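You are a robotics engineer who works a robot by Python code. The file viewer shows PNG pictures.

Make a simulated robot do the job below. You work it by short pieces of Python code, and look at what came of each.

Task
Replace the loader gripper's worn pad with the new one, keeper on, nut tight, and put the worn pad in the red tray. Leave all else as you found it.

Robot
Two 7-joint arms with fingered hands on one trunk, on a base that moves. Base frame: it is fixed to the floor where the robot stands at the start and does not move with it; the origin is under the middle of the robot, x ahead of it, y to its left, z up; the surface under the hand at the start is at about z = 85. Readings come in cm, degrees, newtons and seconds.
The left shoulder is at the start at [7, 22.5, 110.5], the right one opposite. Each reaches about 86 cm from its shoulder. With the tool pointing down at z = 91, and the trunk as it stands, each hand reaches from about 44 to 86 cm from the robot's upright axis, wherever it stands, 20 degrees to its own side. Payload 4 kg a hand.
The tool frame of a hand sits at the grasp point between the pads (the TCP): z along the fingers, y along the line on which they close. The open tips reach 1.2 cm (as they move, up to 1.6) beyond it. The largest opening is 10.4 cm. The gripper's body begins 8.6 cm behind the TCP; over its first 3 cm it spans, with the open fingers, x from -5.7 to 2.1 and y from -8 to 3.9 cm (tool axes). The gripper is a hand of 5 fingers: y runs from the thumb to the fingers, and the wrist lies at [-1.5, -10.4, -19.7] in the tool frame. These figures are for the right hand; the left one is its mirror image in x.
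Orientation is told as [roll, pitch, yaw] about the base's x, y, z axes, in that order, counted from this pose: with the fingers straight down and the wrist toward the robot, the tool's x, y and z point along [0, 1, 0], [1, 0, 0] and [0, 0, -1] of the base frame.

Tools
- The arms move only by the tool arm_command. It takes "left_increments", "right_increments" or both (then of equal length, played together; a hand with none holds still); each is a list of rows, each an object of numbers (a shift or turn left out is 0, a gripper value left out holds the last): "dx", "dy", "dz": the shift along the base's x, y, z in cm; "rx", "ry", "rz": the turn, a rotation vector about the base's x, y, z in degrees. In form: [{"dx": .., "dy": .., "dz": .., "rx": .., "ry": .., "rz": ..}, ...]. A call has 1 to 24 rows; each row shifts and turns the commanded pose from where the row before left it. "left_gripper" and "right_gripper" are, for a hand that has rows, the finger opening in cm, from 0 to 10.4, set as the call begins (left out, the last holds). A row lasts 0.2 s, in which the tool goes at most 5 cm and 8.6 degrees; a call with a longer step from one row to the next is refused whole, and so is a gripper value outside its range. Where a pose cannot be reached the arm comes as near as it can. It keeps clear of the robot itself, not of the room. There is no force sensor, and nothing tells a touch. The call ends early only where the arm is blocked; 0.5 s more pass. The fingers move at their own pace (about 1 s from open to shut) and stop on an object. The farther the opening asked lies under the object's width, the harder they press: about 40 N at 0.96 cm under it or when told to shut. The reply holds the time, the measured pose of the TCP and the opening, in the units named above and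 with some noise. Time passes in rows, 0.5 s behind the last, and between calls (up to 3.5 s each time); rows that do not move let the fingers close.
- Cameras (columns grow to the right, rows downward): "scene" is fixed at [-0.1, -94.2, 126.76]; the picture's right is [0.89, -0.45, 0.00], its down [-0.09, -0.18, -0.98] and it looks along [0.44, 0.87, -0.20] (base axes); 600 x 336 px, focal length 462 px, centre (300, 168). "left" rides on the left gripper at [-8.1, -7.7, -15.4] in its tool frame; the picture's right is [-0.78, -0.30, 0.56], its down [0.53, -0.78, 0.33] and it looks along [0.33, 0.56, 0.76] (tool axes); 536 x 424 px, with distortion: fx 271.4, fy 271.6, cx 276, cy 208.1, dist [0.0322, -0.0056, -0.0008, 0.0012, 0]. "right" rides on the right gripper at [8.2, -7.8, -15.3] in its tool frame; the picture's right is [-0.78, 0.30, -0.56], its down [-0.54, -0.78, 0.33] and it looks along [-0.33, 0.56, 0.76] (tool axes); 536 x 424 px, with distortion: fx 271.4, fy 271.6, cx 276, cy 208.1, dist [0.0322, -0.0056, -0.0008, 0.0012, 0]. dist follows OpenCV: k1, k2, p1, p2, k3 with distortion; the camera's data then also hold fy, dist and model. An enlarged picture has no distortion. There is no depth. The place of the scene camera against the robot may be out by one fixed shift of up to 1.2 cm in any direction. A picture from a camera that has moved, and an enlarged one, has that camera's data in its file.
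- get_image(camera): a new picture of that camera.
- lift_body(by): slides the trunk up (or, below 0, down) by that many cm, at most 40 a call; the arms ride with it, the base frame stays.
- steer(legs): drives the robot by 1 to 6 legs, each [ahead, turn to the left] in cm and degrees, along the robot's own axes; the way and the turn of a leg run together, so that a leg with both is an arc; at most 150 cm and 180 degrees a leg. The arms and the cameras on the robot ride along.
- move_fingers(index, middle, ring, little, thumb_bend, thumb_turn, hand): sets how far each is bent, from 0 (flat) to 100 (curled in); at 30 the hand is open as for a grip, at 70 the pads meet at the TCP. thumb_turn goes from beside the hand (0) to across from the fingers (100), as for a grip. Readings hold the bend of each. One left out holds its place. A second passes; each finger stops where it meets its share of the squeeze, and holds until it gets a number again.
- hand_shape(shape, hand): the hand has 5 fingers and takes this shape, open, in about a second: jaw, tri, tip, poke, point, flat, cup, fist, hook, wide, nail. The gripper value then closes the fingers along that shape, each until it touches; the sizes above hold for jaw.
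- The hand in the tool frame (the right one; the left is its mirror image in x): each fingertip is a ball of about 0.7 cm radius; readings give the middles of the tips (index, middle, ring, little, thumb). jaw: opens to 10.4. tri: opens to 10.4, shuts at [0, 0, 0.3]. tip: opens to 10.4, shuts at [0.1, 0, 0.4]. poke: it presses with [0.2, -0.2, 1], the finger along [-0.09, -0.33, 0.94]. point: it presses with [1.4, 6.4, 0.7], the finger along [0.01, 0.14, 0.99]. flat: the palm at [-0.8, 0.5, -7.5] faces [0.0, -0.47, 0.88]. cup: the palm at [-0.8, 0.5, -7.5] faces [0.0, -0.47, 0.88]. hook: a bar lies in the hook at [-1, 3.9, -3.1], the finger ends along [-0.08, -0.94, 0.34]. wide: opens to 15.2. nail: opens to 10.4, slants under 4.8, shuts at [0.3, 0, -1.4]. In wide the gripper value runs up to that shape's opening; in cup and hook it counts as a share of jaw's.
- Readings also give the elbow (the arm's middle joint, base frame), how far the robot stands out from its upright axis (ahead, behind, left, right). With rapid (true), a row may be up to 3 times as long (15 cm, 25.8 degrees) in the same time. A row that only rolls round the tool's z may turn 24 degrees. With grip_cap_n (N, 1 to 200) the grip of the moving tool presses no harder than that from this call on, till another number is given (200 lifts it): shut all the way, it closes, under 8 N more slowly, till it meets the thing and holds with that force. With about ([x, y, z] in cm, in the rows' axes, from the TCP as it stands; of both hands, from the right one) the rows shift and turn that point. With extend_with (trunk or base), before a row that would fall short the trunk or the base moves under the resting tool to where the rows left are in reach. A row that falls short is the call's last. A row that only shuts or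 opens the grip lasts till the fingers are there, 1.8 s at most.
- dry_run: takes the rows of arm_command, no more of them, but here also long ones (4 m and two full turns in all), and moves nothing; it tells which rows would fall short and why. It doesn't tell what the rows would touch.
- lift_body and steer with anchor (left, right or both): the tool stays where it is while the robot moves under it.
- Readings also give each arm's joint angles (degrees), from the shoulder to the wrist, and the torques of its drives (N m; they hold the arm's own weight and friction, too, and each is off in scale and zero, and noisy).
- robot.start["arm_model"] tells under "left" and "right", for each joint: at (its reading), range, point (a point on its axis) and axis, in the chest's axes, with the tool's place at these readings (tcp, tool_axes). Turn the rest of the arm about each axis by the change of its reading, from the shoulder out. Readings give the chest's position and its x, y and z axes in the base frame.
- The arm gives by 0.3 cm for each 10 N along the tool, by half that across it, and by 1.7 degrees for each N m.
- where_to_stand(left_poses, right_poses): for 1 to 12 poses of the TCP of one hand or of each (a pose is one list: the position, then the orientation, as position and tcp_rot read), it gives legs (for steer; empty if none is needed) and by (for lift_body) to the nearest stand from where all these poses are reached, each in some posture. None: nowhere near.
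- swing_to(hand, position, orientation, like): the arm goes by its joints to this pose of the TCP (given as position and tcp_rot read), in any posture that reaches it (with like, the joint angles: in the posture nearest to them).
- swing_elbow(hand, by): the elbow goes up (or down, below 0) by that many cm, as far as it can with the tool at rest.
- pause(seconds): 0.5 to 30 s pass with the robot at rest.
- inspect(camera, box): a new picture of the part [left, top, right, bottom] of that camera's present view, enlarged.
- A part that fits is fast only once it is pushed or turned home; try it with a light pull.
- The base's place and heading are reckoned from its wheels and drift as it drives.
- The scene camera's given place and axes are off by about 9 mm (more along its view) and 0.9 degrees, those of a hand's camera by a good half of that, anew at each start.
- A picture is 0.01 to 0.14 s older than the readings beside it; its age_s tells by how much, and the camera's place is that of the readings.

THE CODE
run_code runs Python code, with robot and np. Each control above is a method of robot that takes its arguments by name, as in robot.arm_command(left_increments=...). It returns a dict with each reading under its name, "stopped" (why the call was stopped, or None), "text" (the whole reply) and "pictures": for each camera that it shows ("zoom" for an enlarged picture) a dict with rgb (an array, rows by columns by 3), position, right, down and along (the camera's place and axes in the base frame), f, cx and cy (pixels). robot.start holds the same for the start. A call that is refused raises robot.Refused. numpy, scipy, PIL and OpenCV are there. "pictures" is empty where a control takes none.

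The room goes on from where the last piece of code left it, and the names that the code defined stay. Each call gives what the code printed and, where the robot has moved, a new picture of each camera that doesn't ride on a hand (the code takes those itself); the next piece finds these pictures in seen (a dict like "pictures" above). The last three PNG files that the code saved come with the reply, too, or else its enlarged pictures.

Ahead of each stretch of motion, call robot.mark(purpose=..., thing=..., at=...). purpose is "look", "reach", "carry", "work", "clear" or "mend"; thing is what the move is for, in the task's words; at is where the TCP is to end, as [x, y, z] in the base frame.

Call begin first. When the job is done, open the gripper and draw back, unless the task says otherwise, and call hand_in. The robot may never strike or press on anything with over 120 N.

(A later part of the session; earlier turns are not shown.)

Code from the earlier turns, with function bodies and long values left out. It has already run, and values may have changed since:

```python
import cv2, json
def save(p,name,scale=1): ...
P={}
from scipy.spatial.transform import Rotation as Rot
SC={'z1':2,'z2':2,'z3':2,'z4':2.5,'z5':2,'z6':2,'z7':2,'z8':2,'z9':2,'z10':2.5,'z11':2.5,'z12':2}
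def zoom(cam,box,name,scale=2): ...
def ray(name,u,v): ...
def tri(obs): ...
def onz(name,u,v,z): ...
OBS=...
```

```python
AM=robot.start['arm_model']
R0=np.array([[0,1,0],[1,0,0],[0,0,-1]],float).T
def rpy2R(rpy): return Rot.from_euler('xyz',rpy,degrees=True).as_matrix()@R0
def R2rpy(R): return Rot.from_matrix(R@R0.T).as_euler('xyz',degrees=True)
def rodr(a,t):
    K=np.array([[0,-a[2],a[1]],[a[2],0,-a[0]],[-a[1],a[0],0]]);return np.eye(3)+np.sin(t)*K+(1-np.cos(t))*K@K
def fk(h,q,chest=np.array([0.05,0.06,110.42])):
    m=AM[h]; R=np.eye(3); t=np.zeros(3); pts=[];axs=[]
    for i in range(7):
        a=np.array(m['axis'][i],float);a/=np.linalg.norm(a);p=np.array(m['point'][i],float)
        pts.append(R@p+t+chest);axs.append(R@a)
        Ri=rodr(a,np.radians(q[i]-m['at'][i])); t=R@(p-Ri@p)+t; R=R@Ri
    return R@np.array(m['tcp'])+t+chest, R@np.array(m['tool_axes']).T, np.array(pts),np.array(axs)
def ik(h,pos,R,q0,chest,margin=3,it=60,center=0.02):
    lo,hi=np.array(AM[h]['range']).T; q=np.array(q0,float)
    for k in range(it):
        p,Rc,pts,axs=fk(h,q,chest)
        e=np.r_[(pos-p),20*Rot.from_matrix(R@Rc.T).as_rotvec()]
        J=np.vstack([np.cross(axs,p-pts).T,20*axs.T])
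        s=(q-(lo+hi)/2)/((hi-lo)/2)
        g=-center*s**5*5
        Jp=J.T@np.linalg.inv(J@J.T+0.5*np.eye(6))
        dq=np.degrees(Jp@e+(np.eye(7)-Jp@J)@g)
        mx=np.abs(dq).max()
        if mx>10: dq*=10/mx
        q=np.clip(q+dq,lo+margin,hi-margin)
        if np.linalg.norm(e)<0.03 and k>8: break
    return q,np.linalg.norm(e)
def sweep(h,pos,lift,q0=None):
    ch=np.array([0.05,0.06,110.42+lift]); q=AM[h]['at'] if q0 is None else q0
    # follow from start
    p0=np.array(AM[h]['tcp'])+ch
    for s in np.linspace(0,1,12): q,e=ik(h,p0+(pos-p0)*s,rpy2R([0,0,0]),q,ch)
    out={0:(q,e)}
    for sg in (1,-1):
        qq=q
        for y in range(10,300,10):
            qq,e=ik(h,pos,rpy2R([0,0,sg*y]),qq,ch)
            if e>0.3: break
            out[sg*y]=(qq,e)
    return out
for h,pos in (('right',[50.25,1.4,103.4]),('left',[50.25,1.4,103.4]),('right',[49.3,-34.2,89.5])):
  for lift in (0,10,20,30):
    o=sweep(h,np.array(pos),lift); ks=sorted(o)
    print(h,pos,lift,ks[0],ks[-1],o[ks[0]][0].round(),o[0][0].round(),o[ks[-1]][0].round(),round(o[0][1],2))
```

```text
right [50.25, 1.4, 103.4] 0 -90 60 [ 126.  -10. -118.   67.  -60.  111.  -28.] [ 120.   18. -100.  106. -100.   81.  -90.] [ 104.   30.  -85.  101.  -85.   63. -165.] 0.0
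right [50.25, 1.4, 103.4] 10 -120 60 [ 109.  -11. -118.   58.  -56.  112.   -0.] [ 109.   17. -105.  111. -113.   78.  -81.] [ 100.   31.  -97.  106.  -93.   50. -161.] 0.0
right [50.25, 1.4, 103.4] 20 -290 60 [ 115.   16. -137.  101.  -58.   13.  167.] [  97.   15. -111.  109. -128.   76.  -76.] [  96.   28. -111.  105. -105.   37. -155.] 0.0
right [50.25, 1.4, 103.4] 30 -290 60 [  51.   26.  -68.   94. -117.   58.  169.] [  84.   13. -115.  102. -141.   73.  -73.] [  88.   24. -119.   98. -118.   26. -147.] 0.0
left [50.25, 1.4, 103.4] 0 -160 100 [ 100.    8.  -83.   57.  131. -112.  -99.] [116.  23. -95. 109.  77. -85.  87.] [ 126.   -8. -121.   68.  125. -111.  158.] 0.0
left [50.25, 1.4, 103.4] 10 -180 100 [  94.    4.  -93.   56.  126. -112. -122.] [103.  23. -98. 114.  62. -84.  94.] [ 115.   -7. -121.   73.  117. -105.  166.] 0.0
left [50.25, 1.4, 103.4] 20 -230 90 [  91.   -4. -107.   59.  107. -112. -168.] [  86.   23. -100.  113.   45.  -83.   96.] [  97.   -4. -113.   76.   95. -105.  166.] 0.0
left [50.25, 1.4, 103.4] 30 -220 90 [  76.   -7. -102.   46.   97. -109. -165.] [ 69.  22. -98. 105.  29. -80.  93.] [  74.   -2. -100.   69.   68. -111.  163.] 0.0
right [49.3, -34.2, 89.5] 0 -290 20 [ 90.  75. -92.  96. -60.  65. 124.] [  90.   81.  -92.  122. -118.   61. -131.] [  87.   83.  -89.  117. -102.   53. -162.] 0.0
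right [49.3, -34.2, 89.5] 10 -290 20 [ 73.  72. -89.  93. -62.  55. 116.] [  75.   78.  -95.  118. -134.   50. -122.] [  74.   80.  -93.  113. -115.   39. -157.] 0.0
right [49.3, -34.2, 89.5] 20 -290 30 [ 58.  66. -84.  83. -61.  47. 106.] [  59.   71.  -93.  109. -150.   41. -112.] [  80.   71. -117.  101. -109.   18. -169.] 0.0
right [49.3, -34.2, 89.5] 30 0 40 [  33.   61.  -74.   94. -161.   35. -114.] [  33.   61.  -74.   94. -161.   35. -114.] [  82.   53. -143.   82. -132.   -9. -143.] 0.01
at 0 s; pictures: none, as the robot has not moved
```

```python
r=robot.get_image(camera='left'); print([k for k in r.keys()]); print(r['text'])
def rows_line(p0,p1,y0,y1,n):
    d=(np.array(p1)-np.array(p0))/n
    return [dict(dx=d[0],dy=d[1],dz=d[2],rz=(y1-y0)/n) for i in range(n)]
L0=np.array([46.01,19.63,110.2]);Rr0=np.array([49.21,-12.7,116.48])
for sg in (-1,1):
    rows=rows_line(L0,[50.25,1.4,103.4],0,0,2)+[dict(rz=sg*15)]*20
    print('left',sg,robot.dry_run(left_increments=rows)['text'])
    rows=rows_line(Rr0,[50.25,1.4,103.4],0,0,2)+[dict(rz=sg*15)]*20
    print('right',sg,robot.dry_run(right_increments=rows)['text'])
rows=rows_line(Rr0,[49.3,-34.2,95],0,-184,10)+[dict(dz=-6)]
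print(robot.dry_run(right_increments=rows)['text'])
for h in ('left','right'):
  for lift in (10,20):
    o=sweep(h,np.array([50.25,1.4,103.4]),lift)
    print(h,lift)
    for y in sorted(o)[::3]:
        p,R,pts,ax=fk(h,o[y][0],np.array([0.05,0.06,110.42+lift])); print(y,o[y][0].round(),pts[3].round(),pts[5].round())
```

```text
['stopped', 'text', 'taken', 'pictures']
taken
left -1 left hand would fall short: row 17, 18, 19, 20, 21, 22 (row 17: joint 6, 7 at its end (1 is at the shoulder); short by 0.2 cm and 12.0 degrees; another posture of the arm reaches the last pose; with extend_with the robot looks for a place from which the rows are in reach)
left fingertips at the last pose, as now bent (base frame): [[53.8, 6.1, 103.2], [52.3, 7.0, 103.1], [50.9, 8.0, 103.5], [49.5, 8.5, 105.4], [47.4, -3.7, 103.3]]
right -1 right hand would fall short: row 11, 12, 13, 14, 15, 16, 17, 18, 19, 20, 21, 22 (row 11: the arm would meet the robot's body; short by 0.0 cm and 16.0 degrees; another posture of the arm reaches the last pose; with extend_with the robot looks for a place from which the rows are in reach)
right fingertips at the last pose, as now bent (base frame): [[52.7, 6.7, 103.1], [54.2, 5.9, 103.0], [55.7, 5.1, 103.4], [56.9, 4.1, 105.3], [47.3, -3.8, 103.2]]
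left 1 left hand would fall short: row 7, 8, 9, 10, 11, 12, 13, 14, 15, 16, 17, 18 (row 7: the arm would meet the other arm; short by 0.0 cm and 16.0 degrees; another posture of the arm reaches the last pose; with extend_with the robot looks for a place from which the rows are in reach)
left fingertips at the last pose, as now bent (base frame): [[52.7, -3.9, 103.2], [54.2, -3.2, 103.1], [55.8, -2.4, 103.5], [56.9, -1.4, 105.4], [47.4, 6.5, 103.3]]
right 1 right hand would fall short: row 7, 8, 9, 10, 11, 12, 13, 14, 15, 16, 17, 18 (row 7: joint 7 at its end (1 is at the shoulder); short by 0.0 cm and 9.0 degrees; another posture of the arm reaches the last pose; with extend_with the robot looks for a place from which the rows are in reach)
right fingertips at the last pose, as now bent (base frame): [[53.7, -3.4, 103.1], [52.3, -4.3, 103.0], [50.8, -5.2, 103.4], [49.4, -5.7, 105.3], [47.3, 6.5, 103.2]]
every row is in reach
right fingertips at the last pose, as now bent (base frame): [[43.5, -34.4, 88.7], [43.5, -32.7, 88.6], [43.7, -31.0, 89.0], [44.0, -29.6, 90.9], [55.2, -34.7, 88.8]]
left 10
-180 [  94.    4.  -93.   56.  126. -112. -122.] [ 40.  23. 123.] [ 61.  -0. 123.]
-150 [  86.   13.  -78.   66.  119. -102.  -91.] [ 40.  28. 119.] [ 60.   5. 123.]
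-120 [ 82.  23. -72.  80. 113. -86. -62.] [ 38.  34. 117.] [ 57.  10. 123.]
-90 [ 84.  31. -77.  95. 103. -67. -29.] [ 36.  38. 118.] [ 52.  12. 123.]
-60 [ 91.  35. -86. 108.  83. -58.  15.] [ 35.  40. 121.] [ 46.  11. 123.]
-30 [ 97.  32. -93. 115.  65. -67.  60.] [ 36.  38. 124.] [ 42.   8. 123.]
0 [103.  23. -98. 114.  62. -84.  94.] [ 37.  34. 127.] [ 40.   3. 123.]
30 [ 107.   12. -103.  106.   72.  -96.  122.] [ 38.  28. 130.] [ 40.  -3. 123.]
60 [ 113.    2. -111.   93.   91. -101.  144.] [ 38.  22. 133.] [ 44.  -7. 123.]
90 [ 115.   -5. -118.   78.  111. -104.  161.] [ 37.  18. 133.] [ 49.  -9. 123.]
left 20
-230 [  91.   -4. -107.   59.  107. -112. -168.] [ 40.  18. 130.] [ 56.  -8. 123.]
-200 [  86.   -1.  -98.   53.  112. -112. -143.] [ 40.  20. 128.] [ 60.  -4. 123.]
-170 [  80.    7.  -86.   57.  113. -105. -116.] [ 40.  24. 125.] [ 61.   2. 123.]
-140 [ 75.  16. -77.  69. 110. -91. -88.] [ 38.  30. 122.] [ 59.   7. 123.]
-110 [ 73.  26. -77.  84. 105. -72. -58.] [ 36.  35. 122.] [ 55.  11. 123.]
-80 [ 77.  34. -86.  99.  90. -53. -19.] [ 35.  39. 124.] [ 50.  12. 123.]
-50 [ 82.  35. -93. 109.  62. -52.  33.] [ 35.  40. 126.] [ 45.  10. 123.]
-20 [ 84.  29. -97. 114.  46. -70.  74.] [ 37.  37. 127.] [ 41.   6. 123.]
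10 [ 86.  20. -99. 111.  46. -91. 104.] [ 39.  32. 128.] [ 40.   1. 123.]
40 [  89.   10. -102.  100.   59. -103.  131.] [ 40.  26. 129.] [ 41.  -4. 123.]
70 [  95.    1. -109.   86.   80. -105.  154.] [ 40.  21. 133.] [ 45.  -8. 123.]
right 10
-120 [ 109.  -11. -118.   58.  -56.  112.   -0.] [ 38. -14. 130.] [ 54.  11. 123.]
-90 [ 113.   -9. -117.   72.  -69.  106.  -20.] [ 37. -15. 132.] [ 49.  12. 123.]
-60 [ 115.   -3. -114.   88.  -85.   98.  -37.] [ 37. -19. 134.] [ 44.  10. 123.]
-30 [ 113.    6. -109.  102. -102.   90.  -56.] [ 38. -24. 133.] [ 40.   5. 123.]
0 [ 109.   17. -105.  111. -113.   78.  -81.] [ 38. -30. 131.] [ 40.  -0. 123.]
30 [ 105.   26. -102.  112. -113.   61. -115.] [ 37. -35. 128.] [ 42.  -5. 123.]
60 [ 100.   31.  -97.  106.  -93.   50. -161.] [ 36. -38. 125.] [ 46.  -8. 123.]
right 20
-290 [ 115.   16. -137.  101.  -58.   13.  167.] [ 37. -30. 143.] [ 48.  -9. 123.]
-260 [  88.   25. -100.   87.  -63.   51.  130.] [ 38. -35. 129.] [ 54.  -9. 123.]
-230 [ 87.  16. -98.  72. -53.  73.  97.] [ 39. -30. 128.] [ 58.  -6. 123.]
-200 [  88.    5. -103.   57.  -49.   92.   68.] [ 40. -23. 129.] [ 61.  -1. 123.]
-170 [  90.   -5. -108.   48.  -53.  105.   41.] [ 40. -18. 130.] [ 60.   5. 123.]
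-140 [  93.  -10. -113.   49.  -61.  109.   17.] [ 39. -15. 131.] [ 57.   9. 123.]
-110 [  96.  -11. -116.   61.  -72.  107.   -3.] [ 39. -14. 133.] [ 52.  12. 123.]
-80 [ 100.   -8. -116.   76.  -86.  101.  -20.] [ 39. -16. 135.] [ 47.  11. 123.]
-50 [ 100.   -1. -114.   92. -103.   95.  -38.] [ 40. -20. 135.] [ 42.   8. 123.]
-20 [  98.    8. -111.  104. -121.   86.  -59.] [ 40. -25. 134.] [ 40.   4. 123.]
10 [  97.   19. -110.  111. -130.   69.  -85.] [ 39. -31. 133.] [ 40.  -2. 123.]
40 [  94.   27. -108.  110. -124.   49. -121.] [ 37. -36. 132.] [ 43.  -6. 123.]
at 0 s; pictures: scene
```

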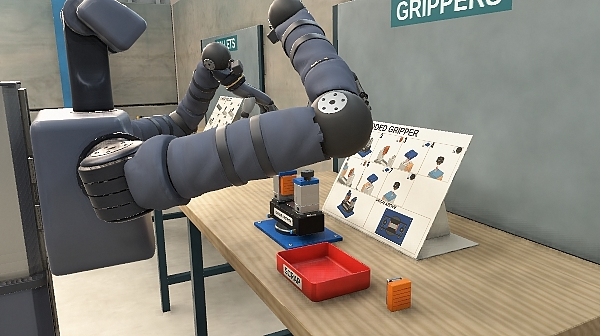

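```python
LOG=[]
def show(r,h=None):
    for hh in ([h] if h else ['left','right']):
        print(hh,'pos',r[hh+'_position'],'rot',r[hh+'_tcp_rot'],'w',r[hh+'_gripper_width'],'q',r[hh+'_joint angles'])
    print('t',r['t'],'stopped',r['stopped'],'chest',r['chest position'])
# keep start pictures of hand cameras with pose
for n in ('z5','z9'): P[n]['hand']=('left',np.array(robot.start['left_position']),np.array(robot.start['left_tcp_rot']))
for n in ('z7','z8','z2','z3','z12'): P[n]['hand']=('right',np.array(robot.start['right_position']),np.array(robot.start['right_tcp_rot']))
for c in ('left','right'):
    p=robot.get_image(camera=c)['pictures'][c]; P[c+'0']=p; SC[c+'0']=2; p['cam']=c
print('board',tri([('right0',708,235)] + [('z1',1200,75)])) 
print(onz('right0',485,471,85.3),onz('left0',631,378,85.3))
robot.mark(purpose='reach',thing='nut',at=[50.25,1.4,103.4])
r=robot.lift_body(by=15,anchor='both'); show(r)
r=robot.hand_shape(shape='tri',hand='left'); print(r['text'])
```

```text
board (array([ 78.94, -20.43, 112.34]), array([1.17, 1.17]))
[ 65.02 -20.18  85.3 ] [66.42 20.56 85.3 ]
left pos [46.23, 19.64, 110.18] rot [-0.1, -0.1, 0.0] w 10.37 q [66.0, 54.2, -52.7, 133.4, 55.7, -98.9, 65.0]
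right pos [49.22, -12.7, 116.46] rot [0.1, -0.1, 0.0] w 10.38 q [88.0, 41.1, -66.3, 122.0, -116.5, 101.3, -107.9]
t 2.9 stopped None chest [0.01, 0.06, 125.46]
t: 3.8
left_position: [46.23, 19.63, 110.22]
left_tcp_rot: [-0.1, -0.1, 0.0]
left_gripper_width: 10.2
left_shape: tri
left_bend: [31.0, 30.0, 92.0, 92.0, 30.0, 97.0]
left_fingertips: [[-0.86, 5.83, 0.28], [0.93, 5.88, 0.31], [2.58, -0.6, -5.1], [3.66, -0.9, -5.61], [-0.03, -5.85, 0.24]]
left_joint angles: [66.1, 54.2, -52.7, 133.4, 55.7, -99.0, 65.0]
left_joint torques: [7.83, 1.89, 5.46, 0.93, -0.61, 0.21, 0.16]
left_elbow: [26.26, 48.22, 118.19]
right_position: [49.23, -12.69, 116.49]
right_tcp_rot: [0.1, -0.1, 0.0]
right_gripper_width: 10.38
right_shape: jaw
right_bend: [30.0, 30.0, 30.0, 30.0, 30.0, 97.0]
right_fingertips: [[0.66, 5.76, 0.3], [-1.08, 5.96, 0.35], [-2.78, 5.93, 0.03], [-4.18, 5.74, -1.91], [-0.09, -5.93, 0.21]]
right_joint angles: [88.0, 41.0, -66.3, 121.9, -116.5, 101.3, -107.9]
right_joint torques: [14.7, -0.23, 6.47, -1.03, -0.9, 0.04, 0.2]
right_elbow: [33.19, -42.55, 125.43]
trunk travel left (down, up): [-75.0, 19.0]
robot x, y, heading: [-0.02, 0.11, 0.0]
stands out: [56.9, 27.0, 55.8, 50.2]
chest position: [0.02, 0.06, 125.45]
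chest axes: [[1.0, 0.0, -0.0002], [0.0, 1.0, 0.0], [0.0002, 0.0, 1.0]]
at 4 s; pictures: scene
```

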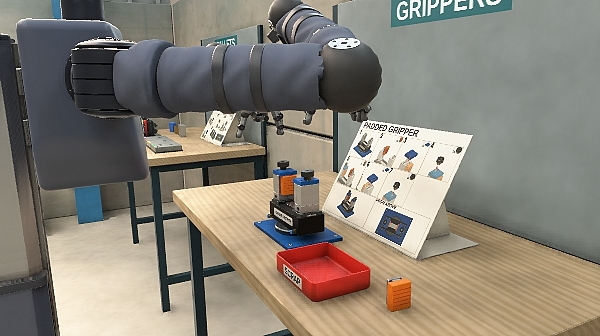

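```python
last=r
rows=rows_line([46.23,19.63,110.2],[50.25,1.4,108.5],0,-90,4)+[dict(rz=-15)]*12
print(robot.dry_run(left_increments=rows)['text'])
rows=rows_line([46.23,19.63,110.2],[50.25,1.4,108.5],0,-195,6)+[dict(dz=-5.1)]+[dict(rz=20)]*16
rr=rows_line([49.23,-12.7,116.5],[49.23,-24,116.5],0,0,6)+[dict()]*17
print(robot.dry_run(left_increments=rows,right_increments=rr)['text'])
zoom('scene',[240,105,330,200],'s1',2.5)
p=robot.get_image(camera='left')['pictures']['left']; save(p,'b.png',2)
```

```text
left hand would fall short: row 14, 15, 16 (row 14: joint 6, 7 at its end (1 is at the shoulder); short by 0.1 cm and 5.0 degrees; the last pose is in reach with the trunk moved by -5.0 cm; with extend_with the robot looks for a place from which the rows are in reach)
left fingertips at the last pose, as now bent (base frame): [[51.0, 7.2, 108.2], [49.2, 7.3, 108.1], [47.5, 0.8, 113.6], [46.4, 0.5, 114.1], [50.1, -4.5, 108.3]]
every row is in reach
left fingertips at the last pose, as now bent (base frame): [[47.5, 6.6, 103.2], [46.0, 5.7, 103.1], [48.3, -0.6, 108.6], [47.6, -1.5, 109.1], [53.5, -3.5, 103.3]]
right fingertips at the last pose, as now bent (base frame): [[55.1, -23.4, 116.2], [55.2, -25.1, 116.1], [55.2, -26.8, 116.5], [55.0, -28.3, 118.4], [43.4, -24.0, 116.3]]
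at 4 s; pictures: scene, s1.png, b.png
```

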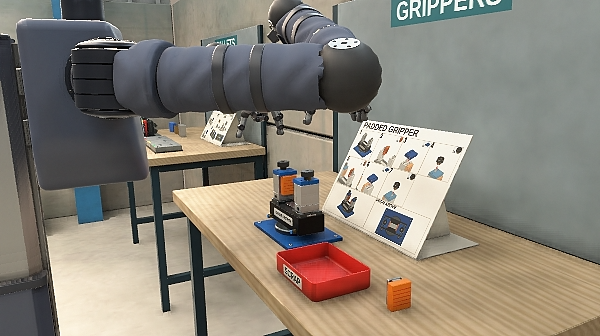

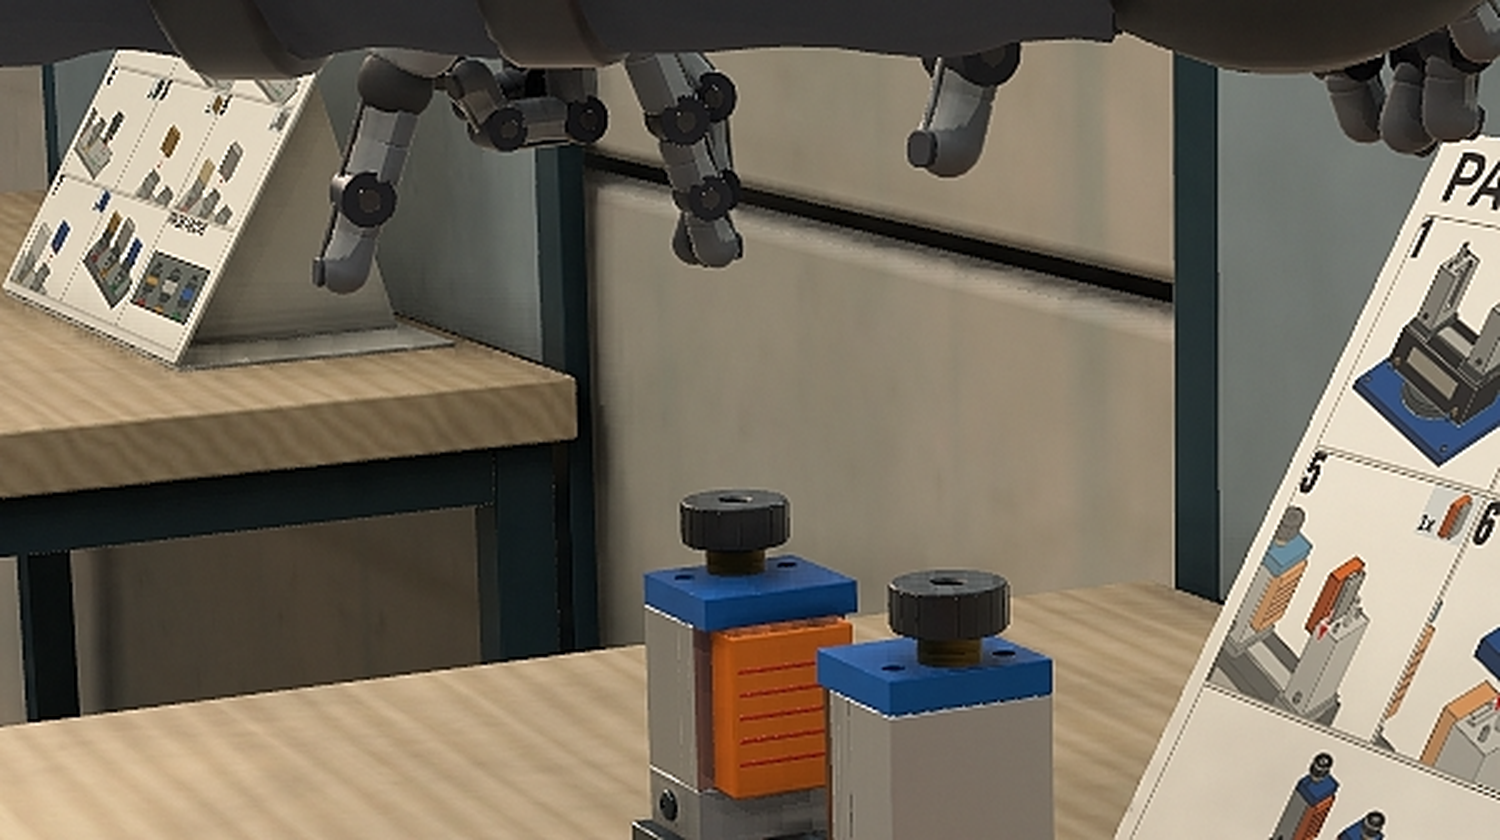

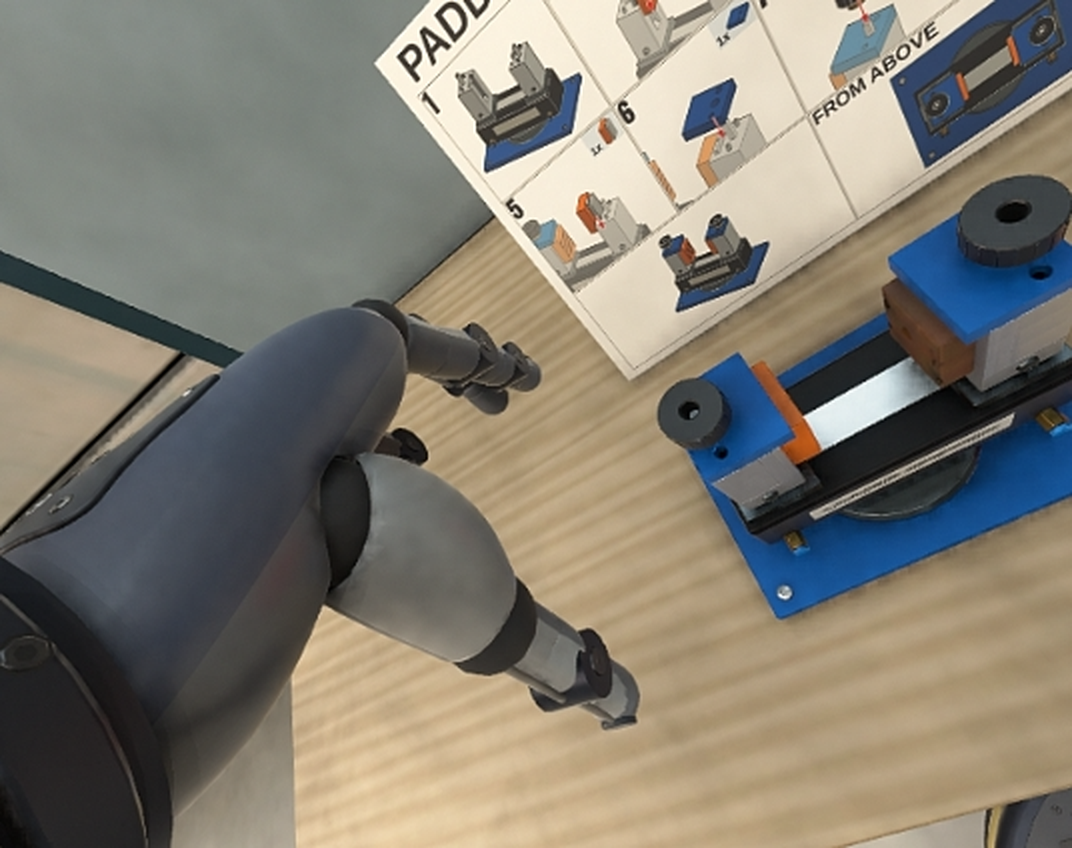

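```python
np.set_printoptions(precision=3,suppress=True,linewidth=150)
for i in range(5):
    p=robot.get_image(camera='left')['pictures']['left']; print(p['position'],p['along'],p['right'])
print(P['left0']['position'],P['left0']['along'])
save(P['left0'],'l0.png'); 
a=cv2.cvtColor(P['left0']['rgb'],cv2.COLOR_RGB2GRAY).astype(np.float32)[80:300,330:536];b=cv2.cvtColor(p['rgb'],cv2.COLOR_RGB2GRAY).astype(np.float32)[80:300,330:536]
print(cv2.phaseCorrelate(a,b))
print(fk('left',last['left_joint angles'],np.array(last['chest position']))[0],last['left_position'])
print(fk('right',last['right_joint angles'],np.array(last['chest position']))[0],last['right_position'])
print(robot.start['pictures'].keys())
```

```text
[ 38.49  11.51 125.62] [ 0.556  0.334 -0.761] [-0.295 -0.777 -0.556]
[ 38.49  11.51 125.62] [ 0.556  0.334 -0.761] [-0.295 -0.777 -0.556]
[ 38.49  11.51 125.62] [ 0.556  0.334 -0.761] [-0.295 -0.777 -0.556]
[ 38.49  11.51 125.62] [ 0.556  0.334 -0.761] [-0.295 -0.777 -0.556]
[ 38.49  11.51 125.62] [ 0.556  0.334 -0.761] [-0.295 -0.777 -0.556]
[ 38.47  11.51 125.64] [ 0.556  0.334 -0.761]
((0.005201820258491807, 0.49726342920493494), 0.9552827408088087)
[ 46.116  19.693 110.206] [46.23, 19.63, 110.22]
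[ 49.294 -12.68  116.433] [49.23, -12.69, 116.49]
dict_keys(['scene', 'right', 'left'])
at 4 s; pictures: l0.png
```

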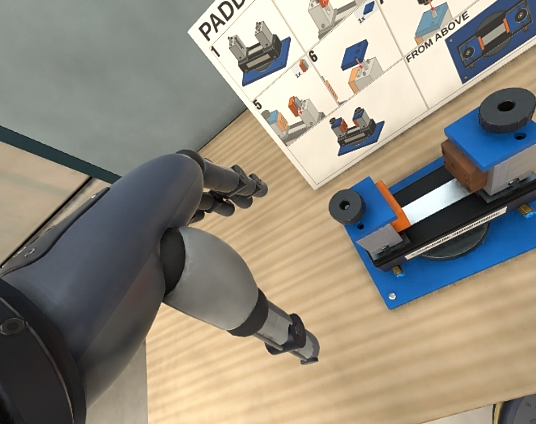

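```python
def camR(p): 
    R=np.array([p['right'],p['down'],p['along']],float).T; U,_,V=np.linalg.svd(R); return U@V
MOUNT={}
for h,t in (('left',[-8.1,-7.7,-15.4]),('right',[8.2,-7.8,-15.3])):
    p=P[h+'0']; Rt=np.array(AM[h]['tool_axes']).T; Rt=np.array(robot.start['chest axes']).T@Rt
    U,_,V=np.linalg.svd(Rt);Rt=U@V
    MOUNT[h]=(Rt.T@camR(p),np.array(t))
def toolpose(p,h=None):
    h=h or p['cam']; Rm,tm=MOUNT[h]; R=camR(p)@Rm.T; return np.array(p['position'])-R@tm,R
def snap(cam,name=None,scale=2):
    p=robot.get_image(camera=cam)['pictures'][cam]; p['cam']=cam
    if name: P[name]=p;SC[name]=scale;save(p,name+'.png',scale)
    return p
def now(h):
    t,R=toolpose(snap(h),h); return t,R2rpy(R)
print(now('left'),now('right'))
CMD={'left':[np.array([46.17,19.61,110.22]),np.array([0.,0,0])],'right':[np.array([49.22,-12.7,116.46]),np.array([0.,0,0])]}
def plan(h,wps,n):
    # wps: list of (pos,rpy) absolute, one per row
    p,e=CMD[h]; R=rpy2R(e); rows=[]
    for q,f in wps:
        Rn=rpy2R(f); d=np.array(q)-p; w=Rot.from_matrix(Rn@R.T).as_rotvec(degrees=True)
        rows.append(dict(dx=float(d[0]),dy=float(d[1]),dz=float(d[2]),rx=float(w[0]),ry=float(w[1]),rz=float(w[2]))); p=np.array(q,float);R=Rn
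    return rows
def lin(a,b,n,ease=True):
    (p0,e0),(p1,e1)=a,b
    w=np.ones(n)
    if ease and n>=4: w[0]=w[-1]=0.55
    s=np.cumsum(w)/w.sum()
    return [(np.array(p0,float)+(np.array(p1,float)-p0)*k,np.array(e0,float)+(np.array(e1,float)-e0)*k) for k in s]
def nrows(a,b,v=3.5,w=8.3):
    d=np.linalg.norm(np.array(b[0],float)-a[0])/v; r=np.linalg.norm(np.array(b[1],float)-a[1])/w
    m=max(d,r,1); n=int(np.ceil(m))
    return n if n<4 else int(np.ceil(m+0.9))
def run(paths,dry=False,quiet=False,**kw):
    global last
    n=max(len(w) for w in paths.values()); args={}
    for h,w in paths.items():
        w=list(w)+[w[-1]]*(n-len(w)); args[h+'_increments']=plan(h,w,n)
    if dry:
        print(robot.dry_run(**args)['text']); return
    r=robot.arm_command(**args,**kw); last=r; LOG.append({k:v for k,v in r.items() if k!='pictures'})
    for h,w in paths.items():
        CMD[h]=[np.array(w[-1][0],float),np.array(w[-1][1],float)]
        t,e=now(h)
        if not quiet: print(h,'cmd',CMD[h][0],CMD[h][1],'| cam',t.round(2),e.round(2),'| read',r[h+'_position'],r[h+'_tcp_rot'],'w',r[h+'_gripper_width'],'q',np.round(r[h+'_joint angles']).tolist())
    if r['stopped']: print('STOPPED',r['stopped'])
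    extra=[l for l in r['text'].split('\n') if not any(l.startswith(s) for s in ('t:','left_','right_','trunk travel','robot x','stands out','chest'))]
    if extra: print(extra)
    return r
def to(h,pos,rpy,n=None,v=3.5,w=8.3,start=None):
    a=start or CMD[h]; b=(np.array(pos,float),np.array(rpy,float)); return lin(a,b,n or nrows(a,b,v,w))
robot.mark(purpose='reach',thing='nut',at=[50.25,1.4,103.4])
r=run({'left':to('left',[50.25,1.4,110],[0,0,-75]),'right':to('right',[49.2,-24,116.5],[0,0,0])},left_gripper=6.5)
snap('left','L1'); snap('right','R1')
```

```text
(array([ 46.19 ,  19.607, 110.219]), array([-0.015, -0.005,  0.011])) (array([ 49.238, -12.704, 116.461]), array([-0.015,  0.009,  0.003]))
left cmd [ 50.25   1.4  110.  ] [  0.   0. -75.] | cam [ 50.     1.42 110.31] [  0.17  -0.05 -75.07] | read [50.25, 1.4, 110.11] [0.1, 0.0, -75.1] w 6.42 q [70.0, 28.0, -56.0, 102.0, 82.0, -80.0, -9.0]
right cmd [ 49.2 -24.  116.5] [0. 0. 0.] | cam [ 49.38 -24.16 116.52] [-0.14 -0.11 -0.04] | read [49.32, -24.06, 116.66] [0.1, -0.1, 0.0] w 10.38 q [84.0, 61.0, -61.0, 124.0, -111.0, 92.0, -123.0]
["left joints allow a turn about the tool's z of: [150.0, -180.0]", "right joints allow a turn about the tool's z of: [310.0, -40.0]"]
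at 6 s; pictures: scene, L1.png, R1.png
```

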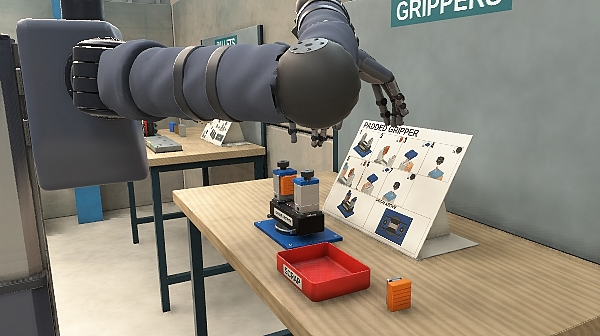

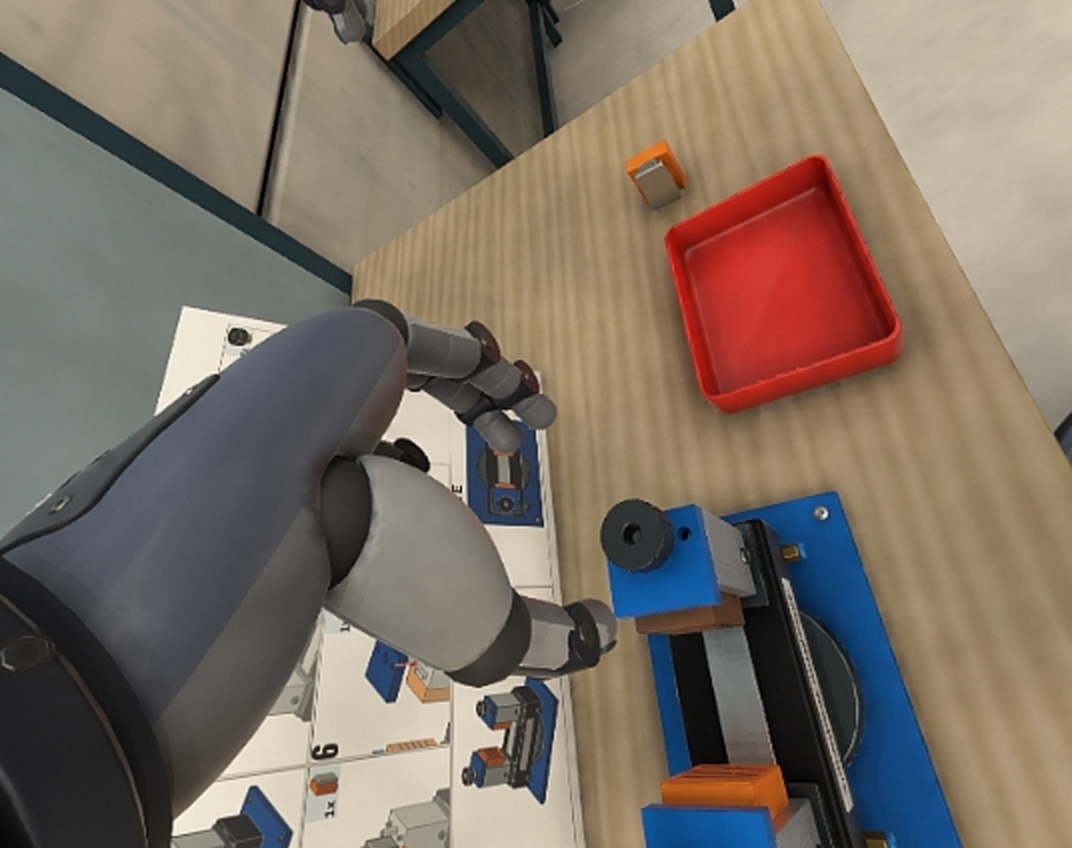

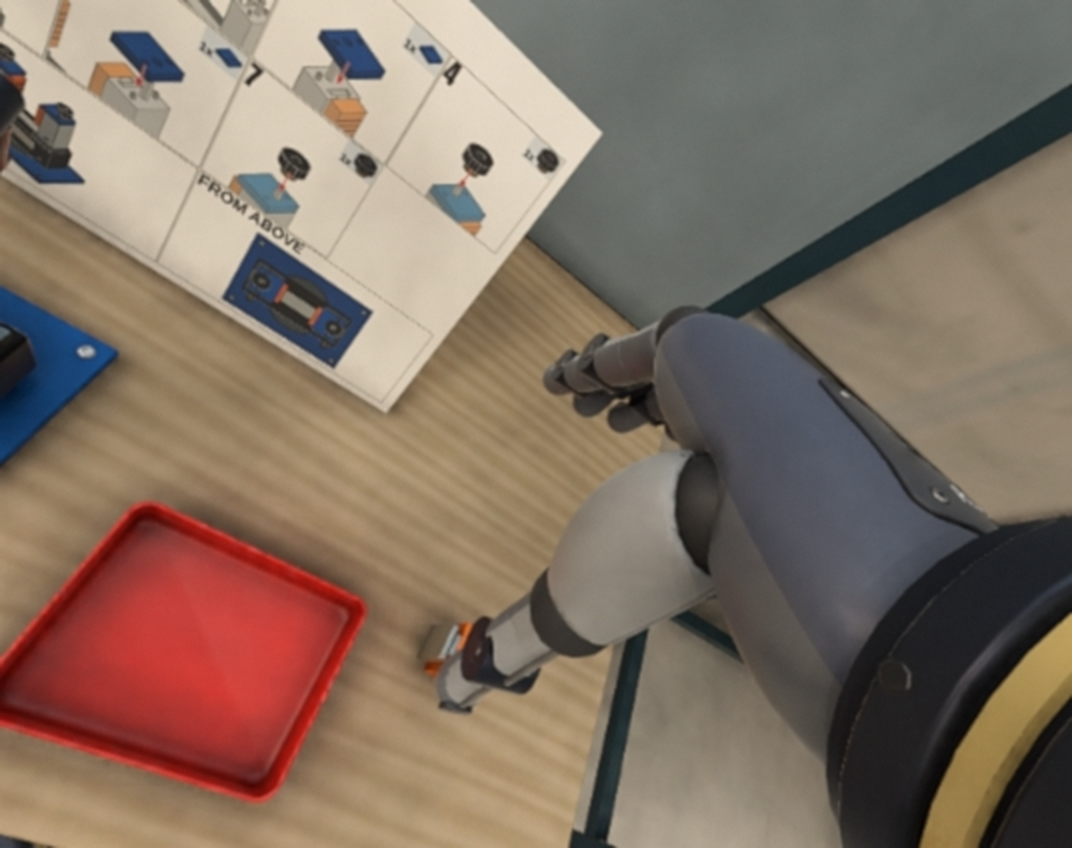

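```python
print(now('left'),now('right'))
zoom('left',[285,230,435,340],'L1a'); zoom('left',[300,60,460,215],'L1b'); zoom('left',[305,360,460,424],'L1c')
print(toolpose(P['L1a'])[0],toolpose(P['L1'])[0])
print(last['left_fingertips'])
```

```text
(array([ 49.999,   1.417, 110.311]), array([  0.174,  -0.047, -75.07 ])) (array([ 49.383, -24.163, 116.525]), array([-0.141, -0.106, -0.038]))
[ 49.999   1.417 110.311] [ 49.999   1.417 110.311]
[[-0.93, 3.84, 0.35], [0.9, 3.93, 0.36], [2.49, -0.73, -5.51], [3.66, -0.76, -6.15], [0.03, -3.96, 0.3]]
at 6 s; pictures: L1a.png, L1b.png, L1c.png
```

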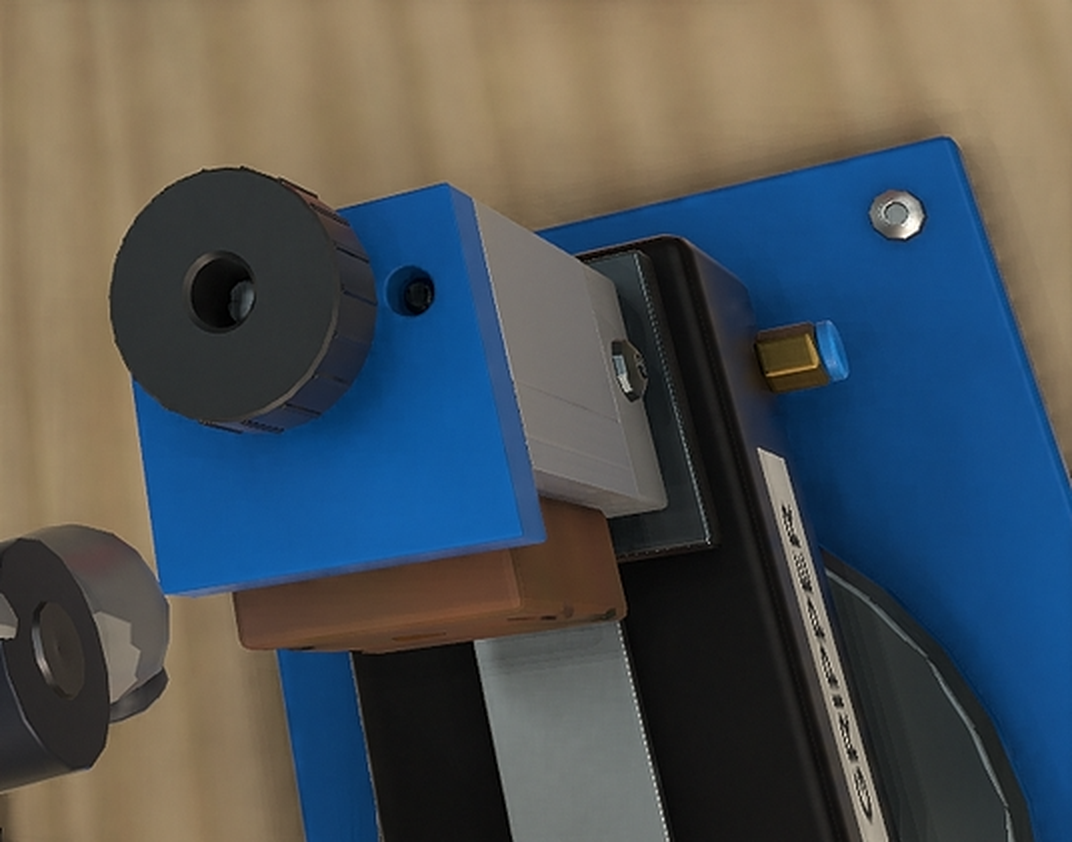

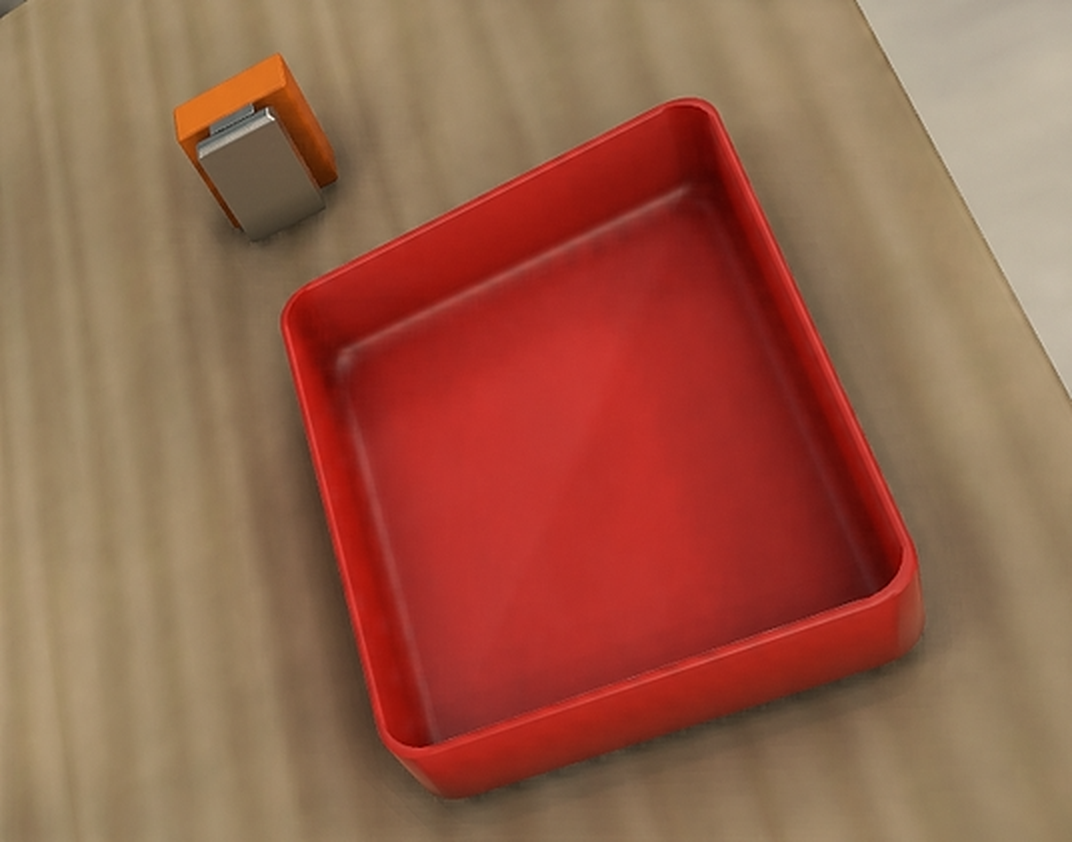

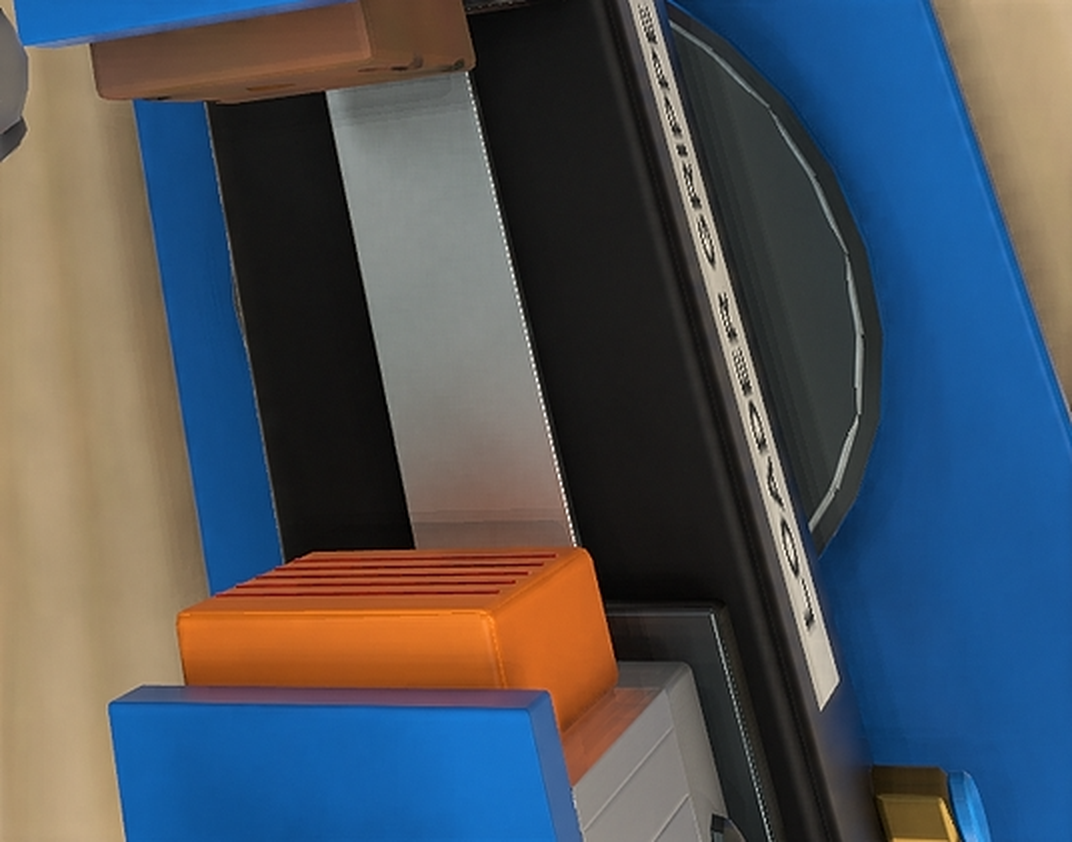

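```python
r=run({'left':to('left',[50.25,1.4,108.5],[0,0,-140],n=4,w=24)[:0]+to('left',[50.25,1.4,108.5],[0,0,-140])})
snap('left','L2'); zoom('left',[270,200,420,330],'L2a')
r=run({'left':to('left',[50.25,1.4,106.5],[0,0,-205])})
snap('left','L3'); zoom('left',[255,200,405,330],'L3a')
```

```text
left cmd [ 50.25   1.4  108.5 ] [   0.    0. -140.] | cam [ 50.12   1.49 108.74] [   0.04   -0.06 -139.92] | read [50.12, 1.34, 108.61] [0.0, -0.2, -139.9] w 6.42 q [77.0, 14.0, -62.0, 71.0, 108.0, -104.0, -78.0]
["left joints allow a turn about the tool's z of: [90.0, -260.0]"]
left cmd [ 50.25   1.4  106.5 ] [   0.    0. -205.] | cam [ 50.25   1.54 106.52] [  0.23  -0.08 155.14] | read [50.24, 1.44, 106.45] [0.2, -0.1, 155.1] w 6.42 q [98.0, -1.0, -104.0, 55.0, 124.0, -115.0, -147.0]
["left joints allow a turn about the tool's z of: [30.0, -150.0]"]
at 11 s; pictures: scene, L2a.png, L3.png, L3a.png
```

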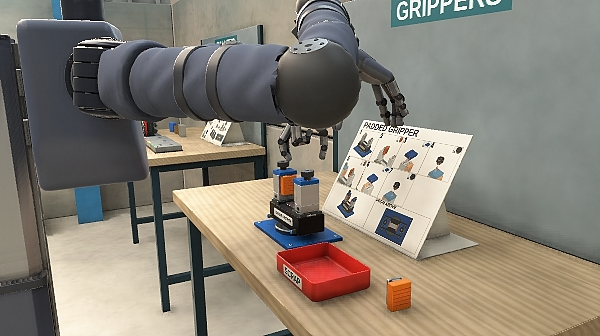

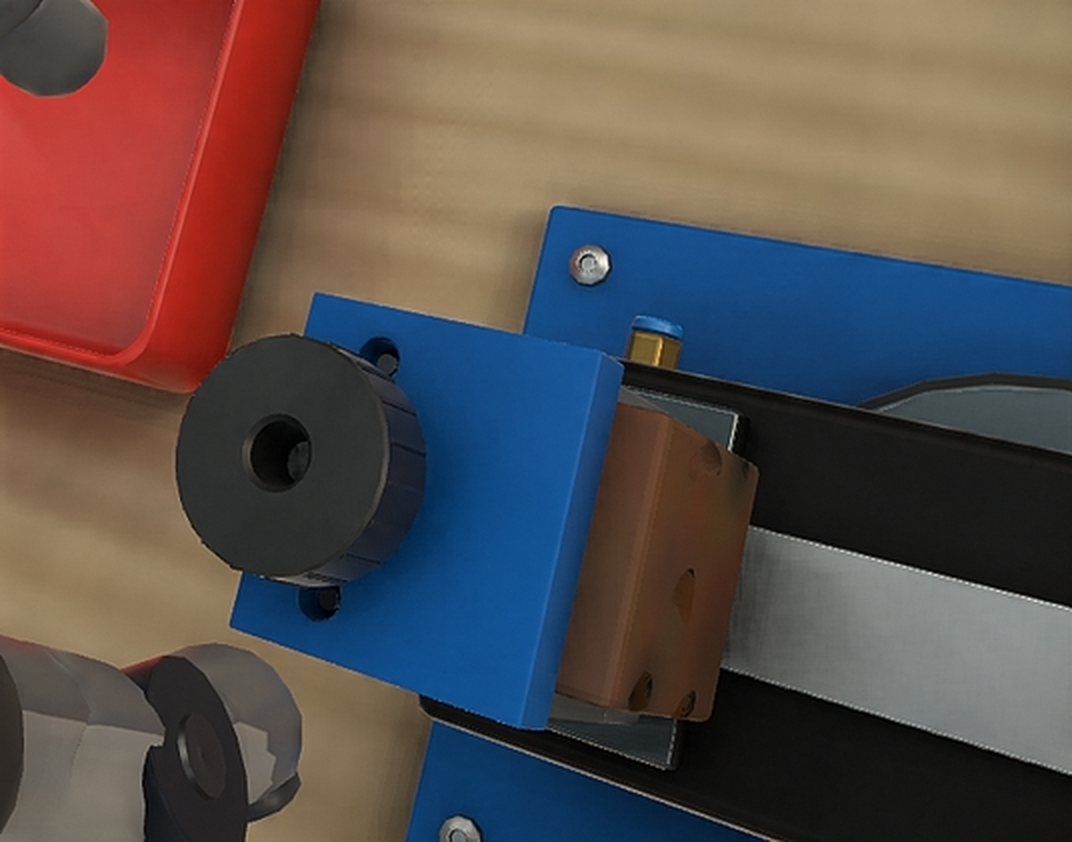

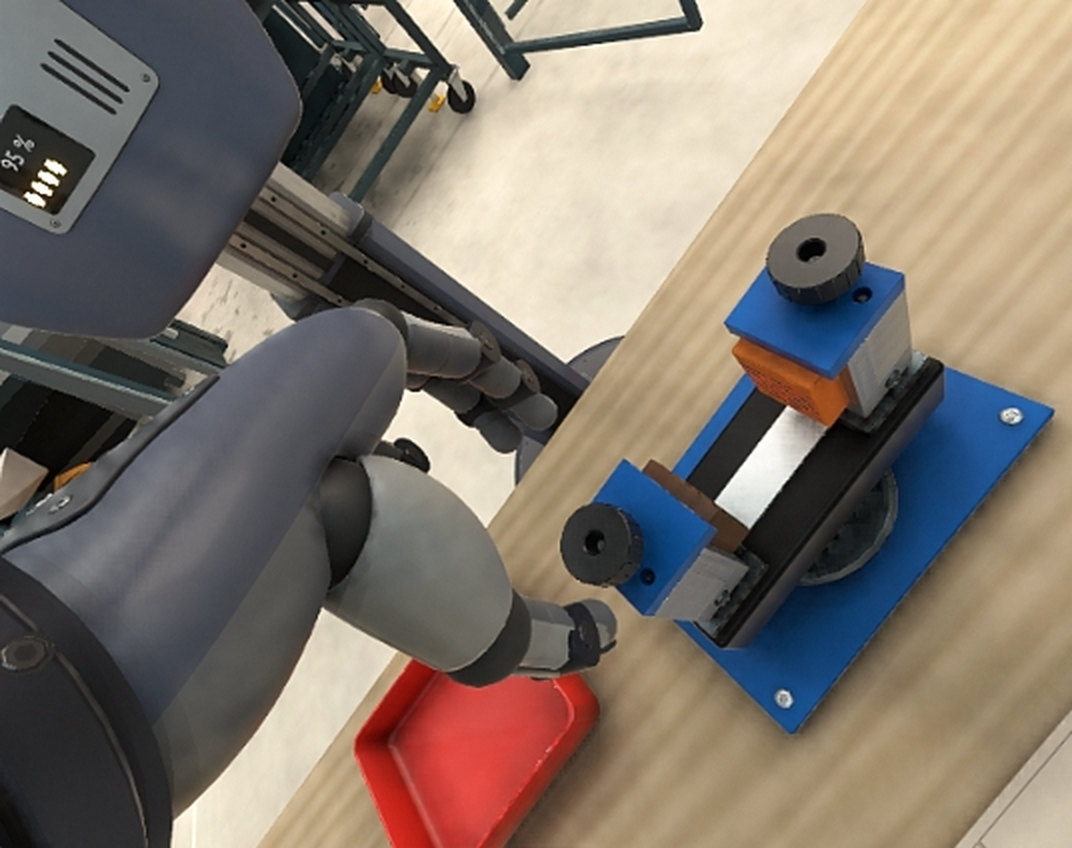

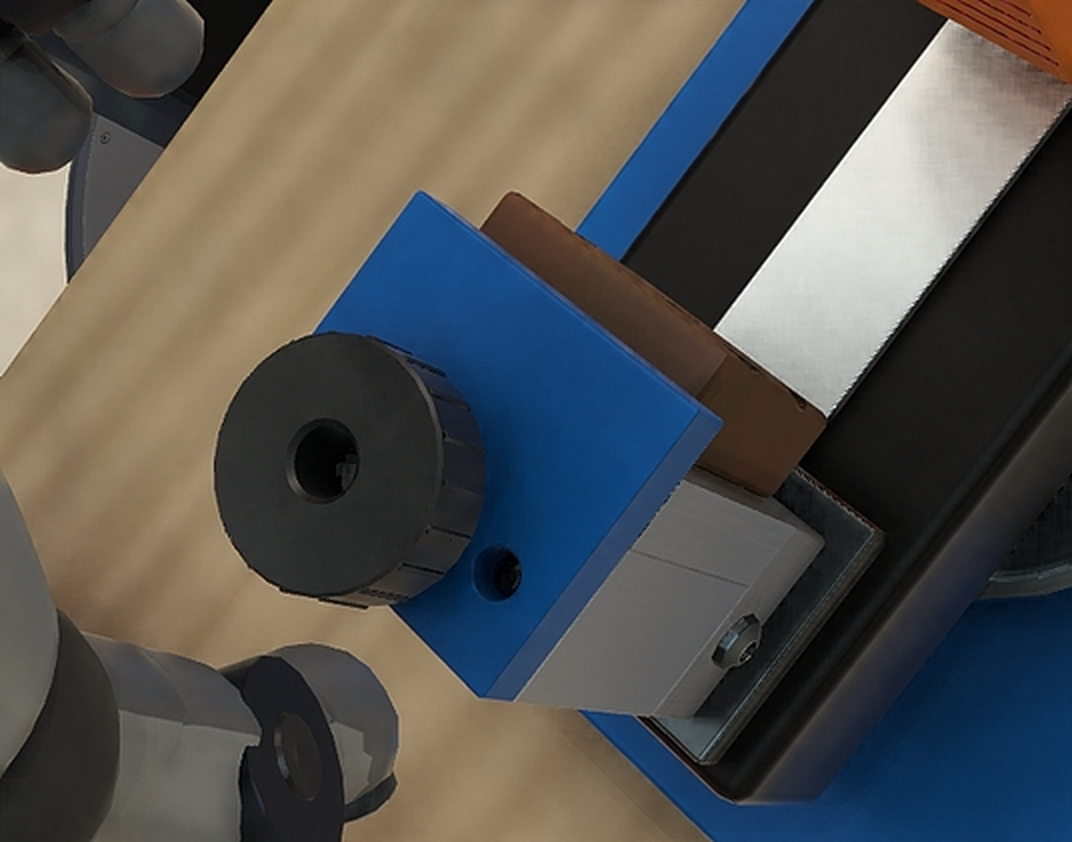

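```python
zoom('left',[350,95,536,240],'L3b'); zoom('left',[330,300,440,390],'L3c'); zoom('scene',[262,118,340,200],'S3',2.5)
```

```text
at 11 s; pictures: L3b.png, L3c.png, S3.png
```

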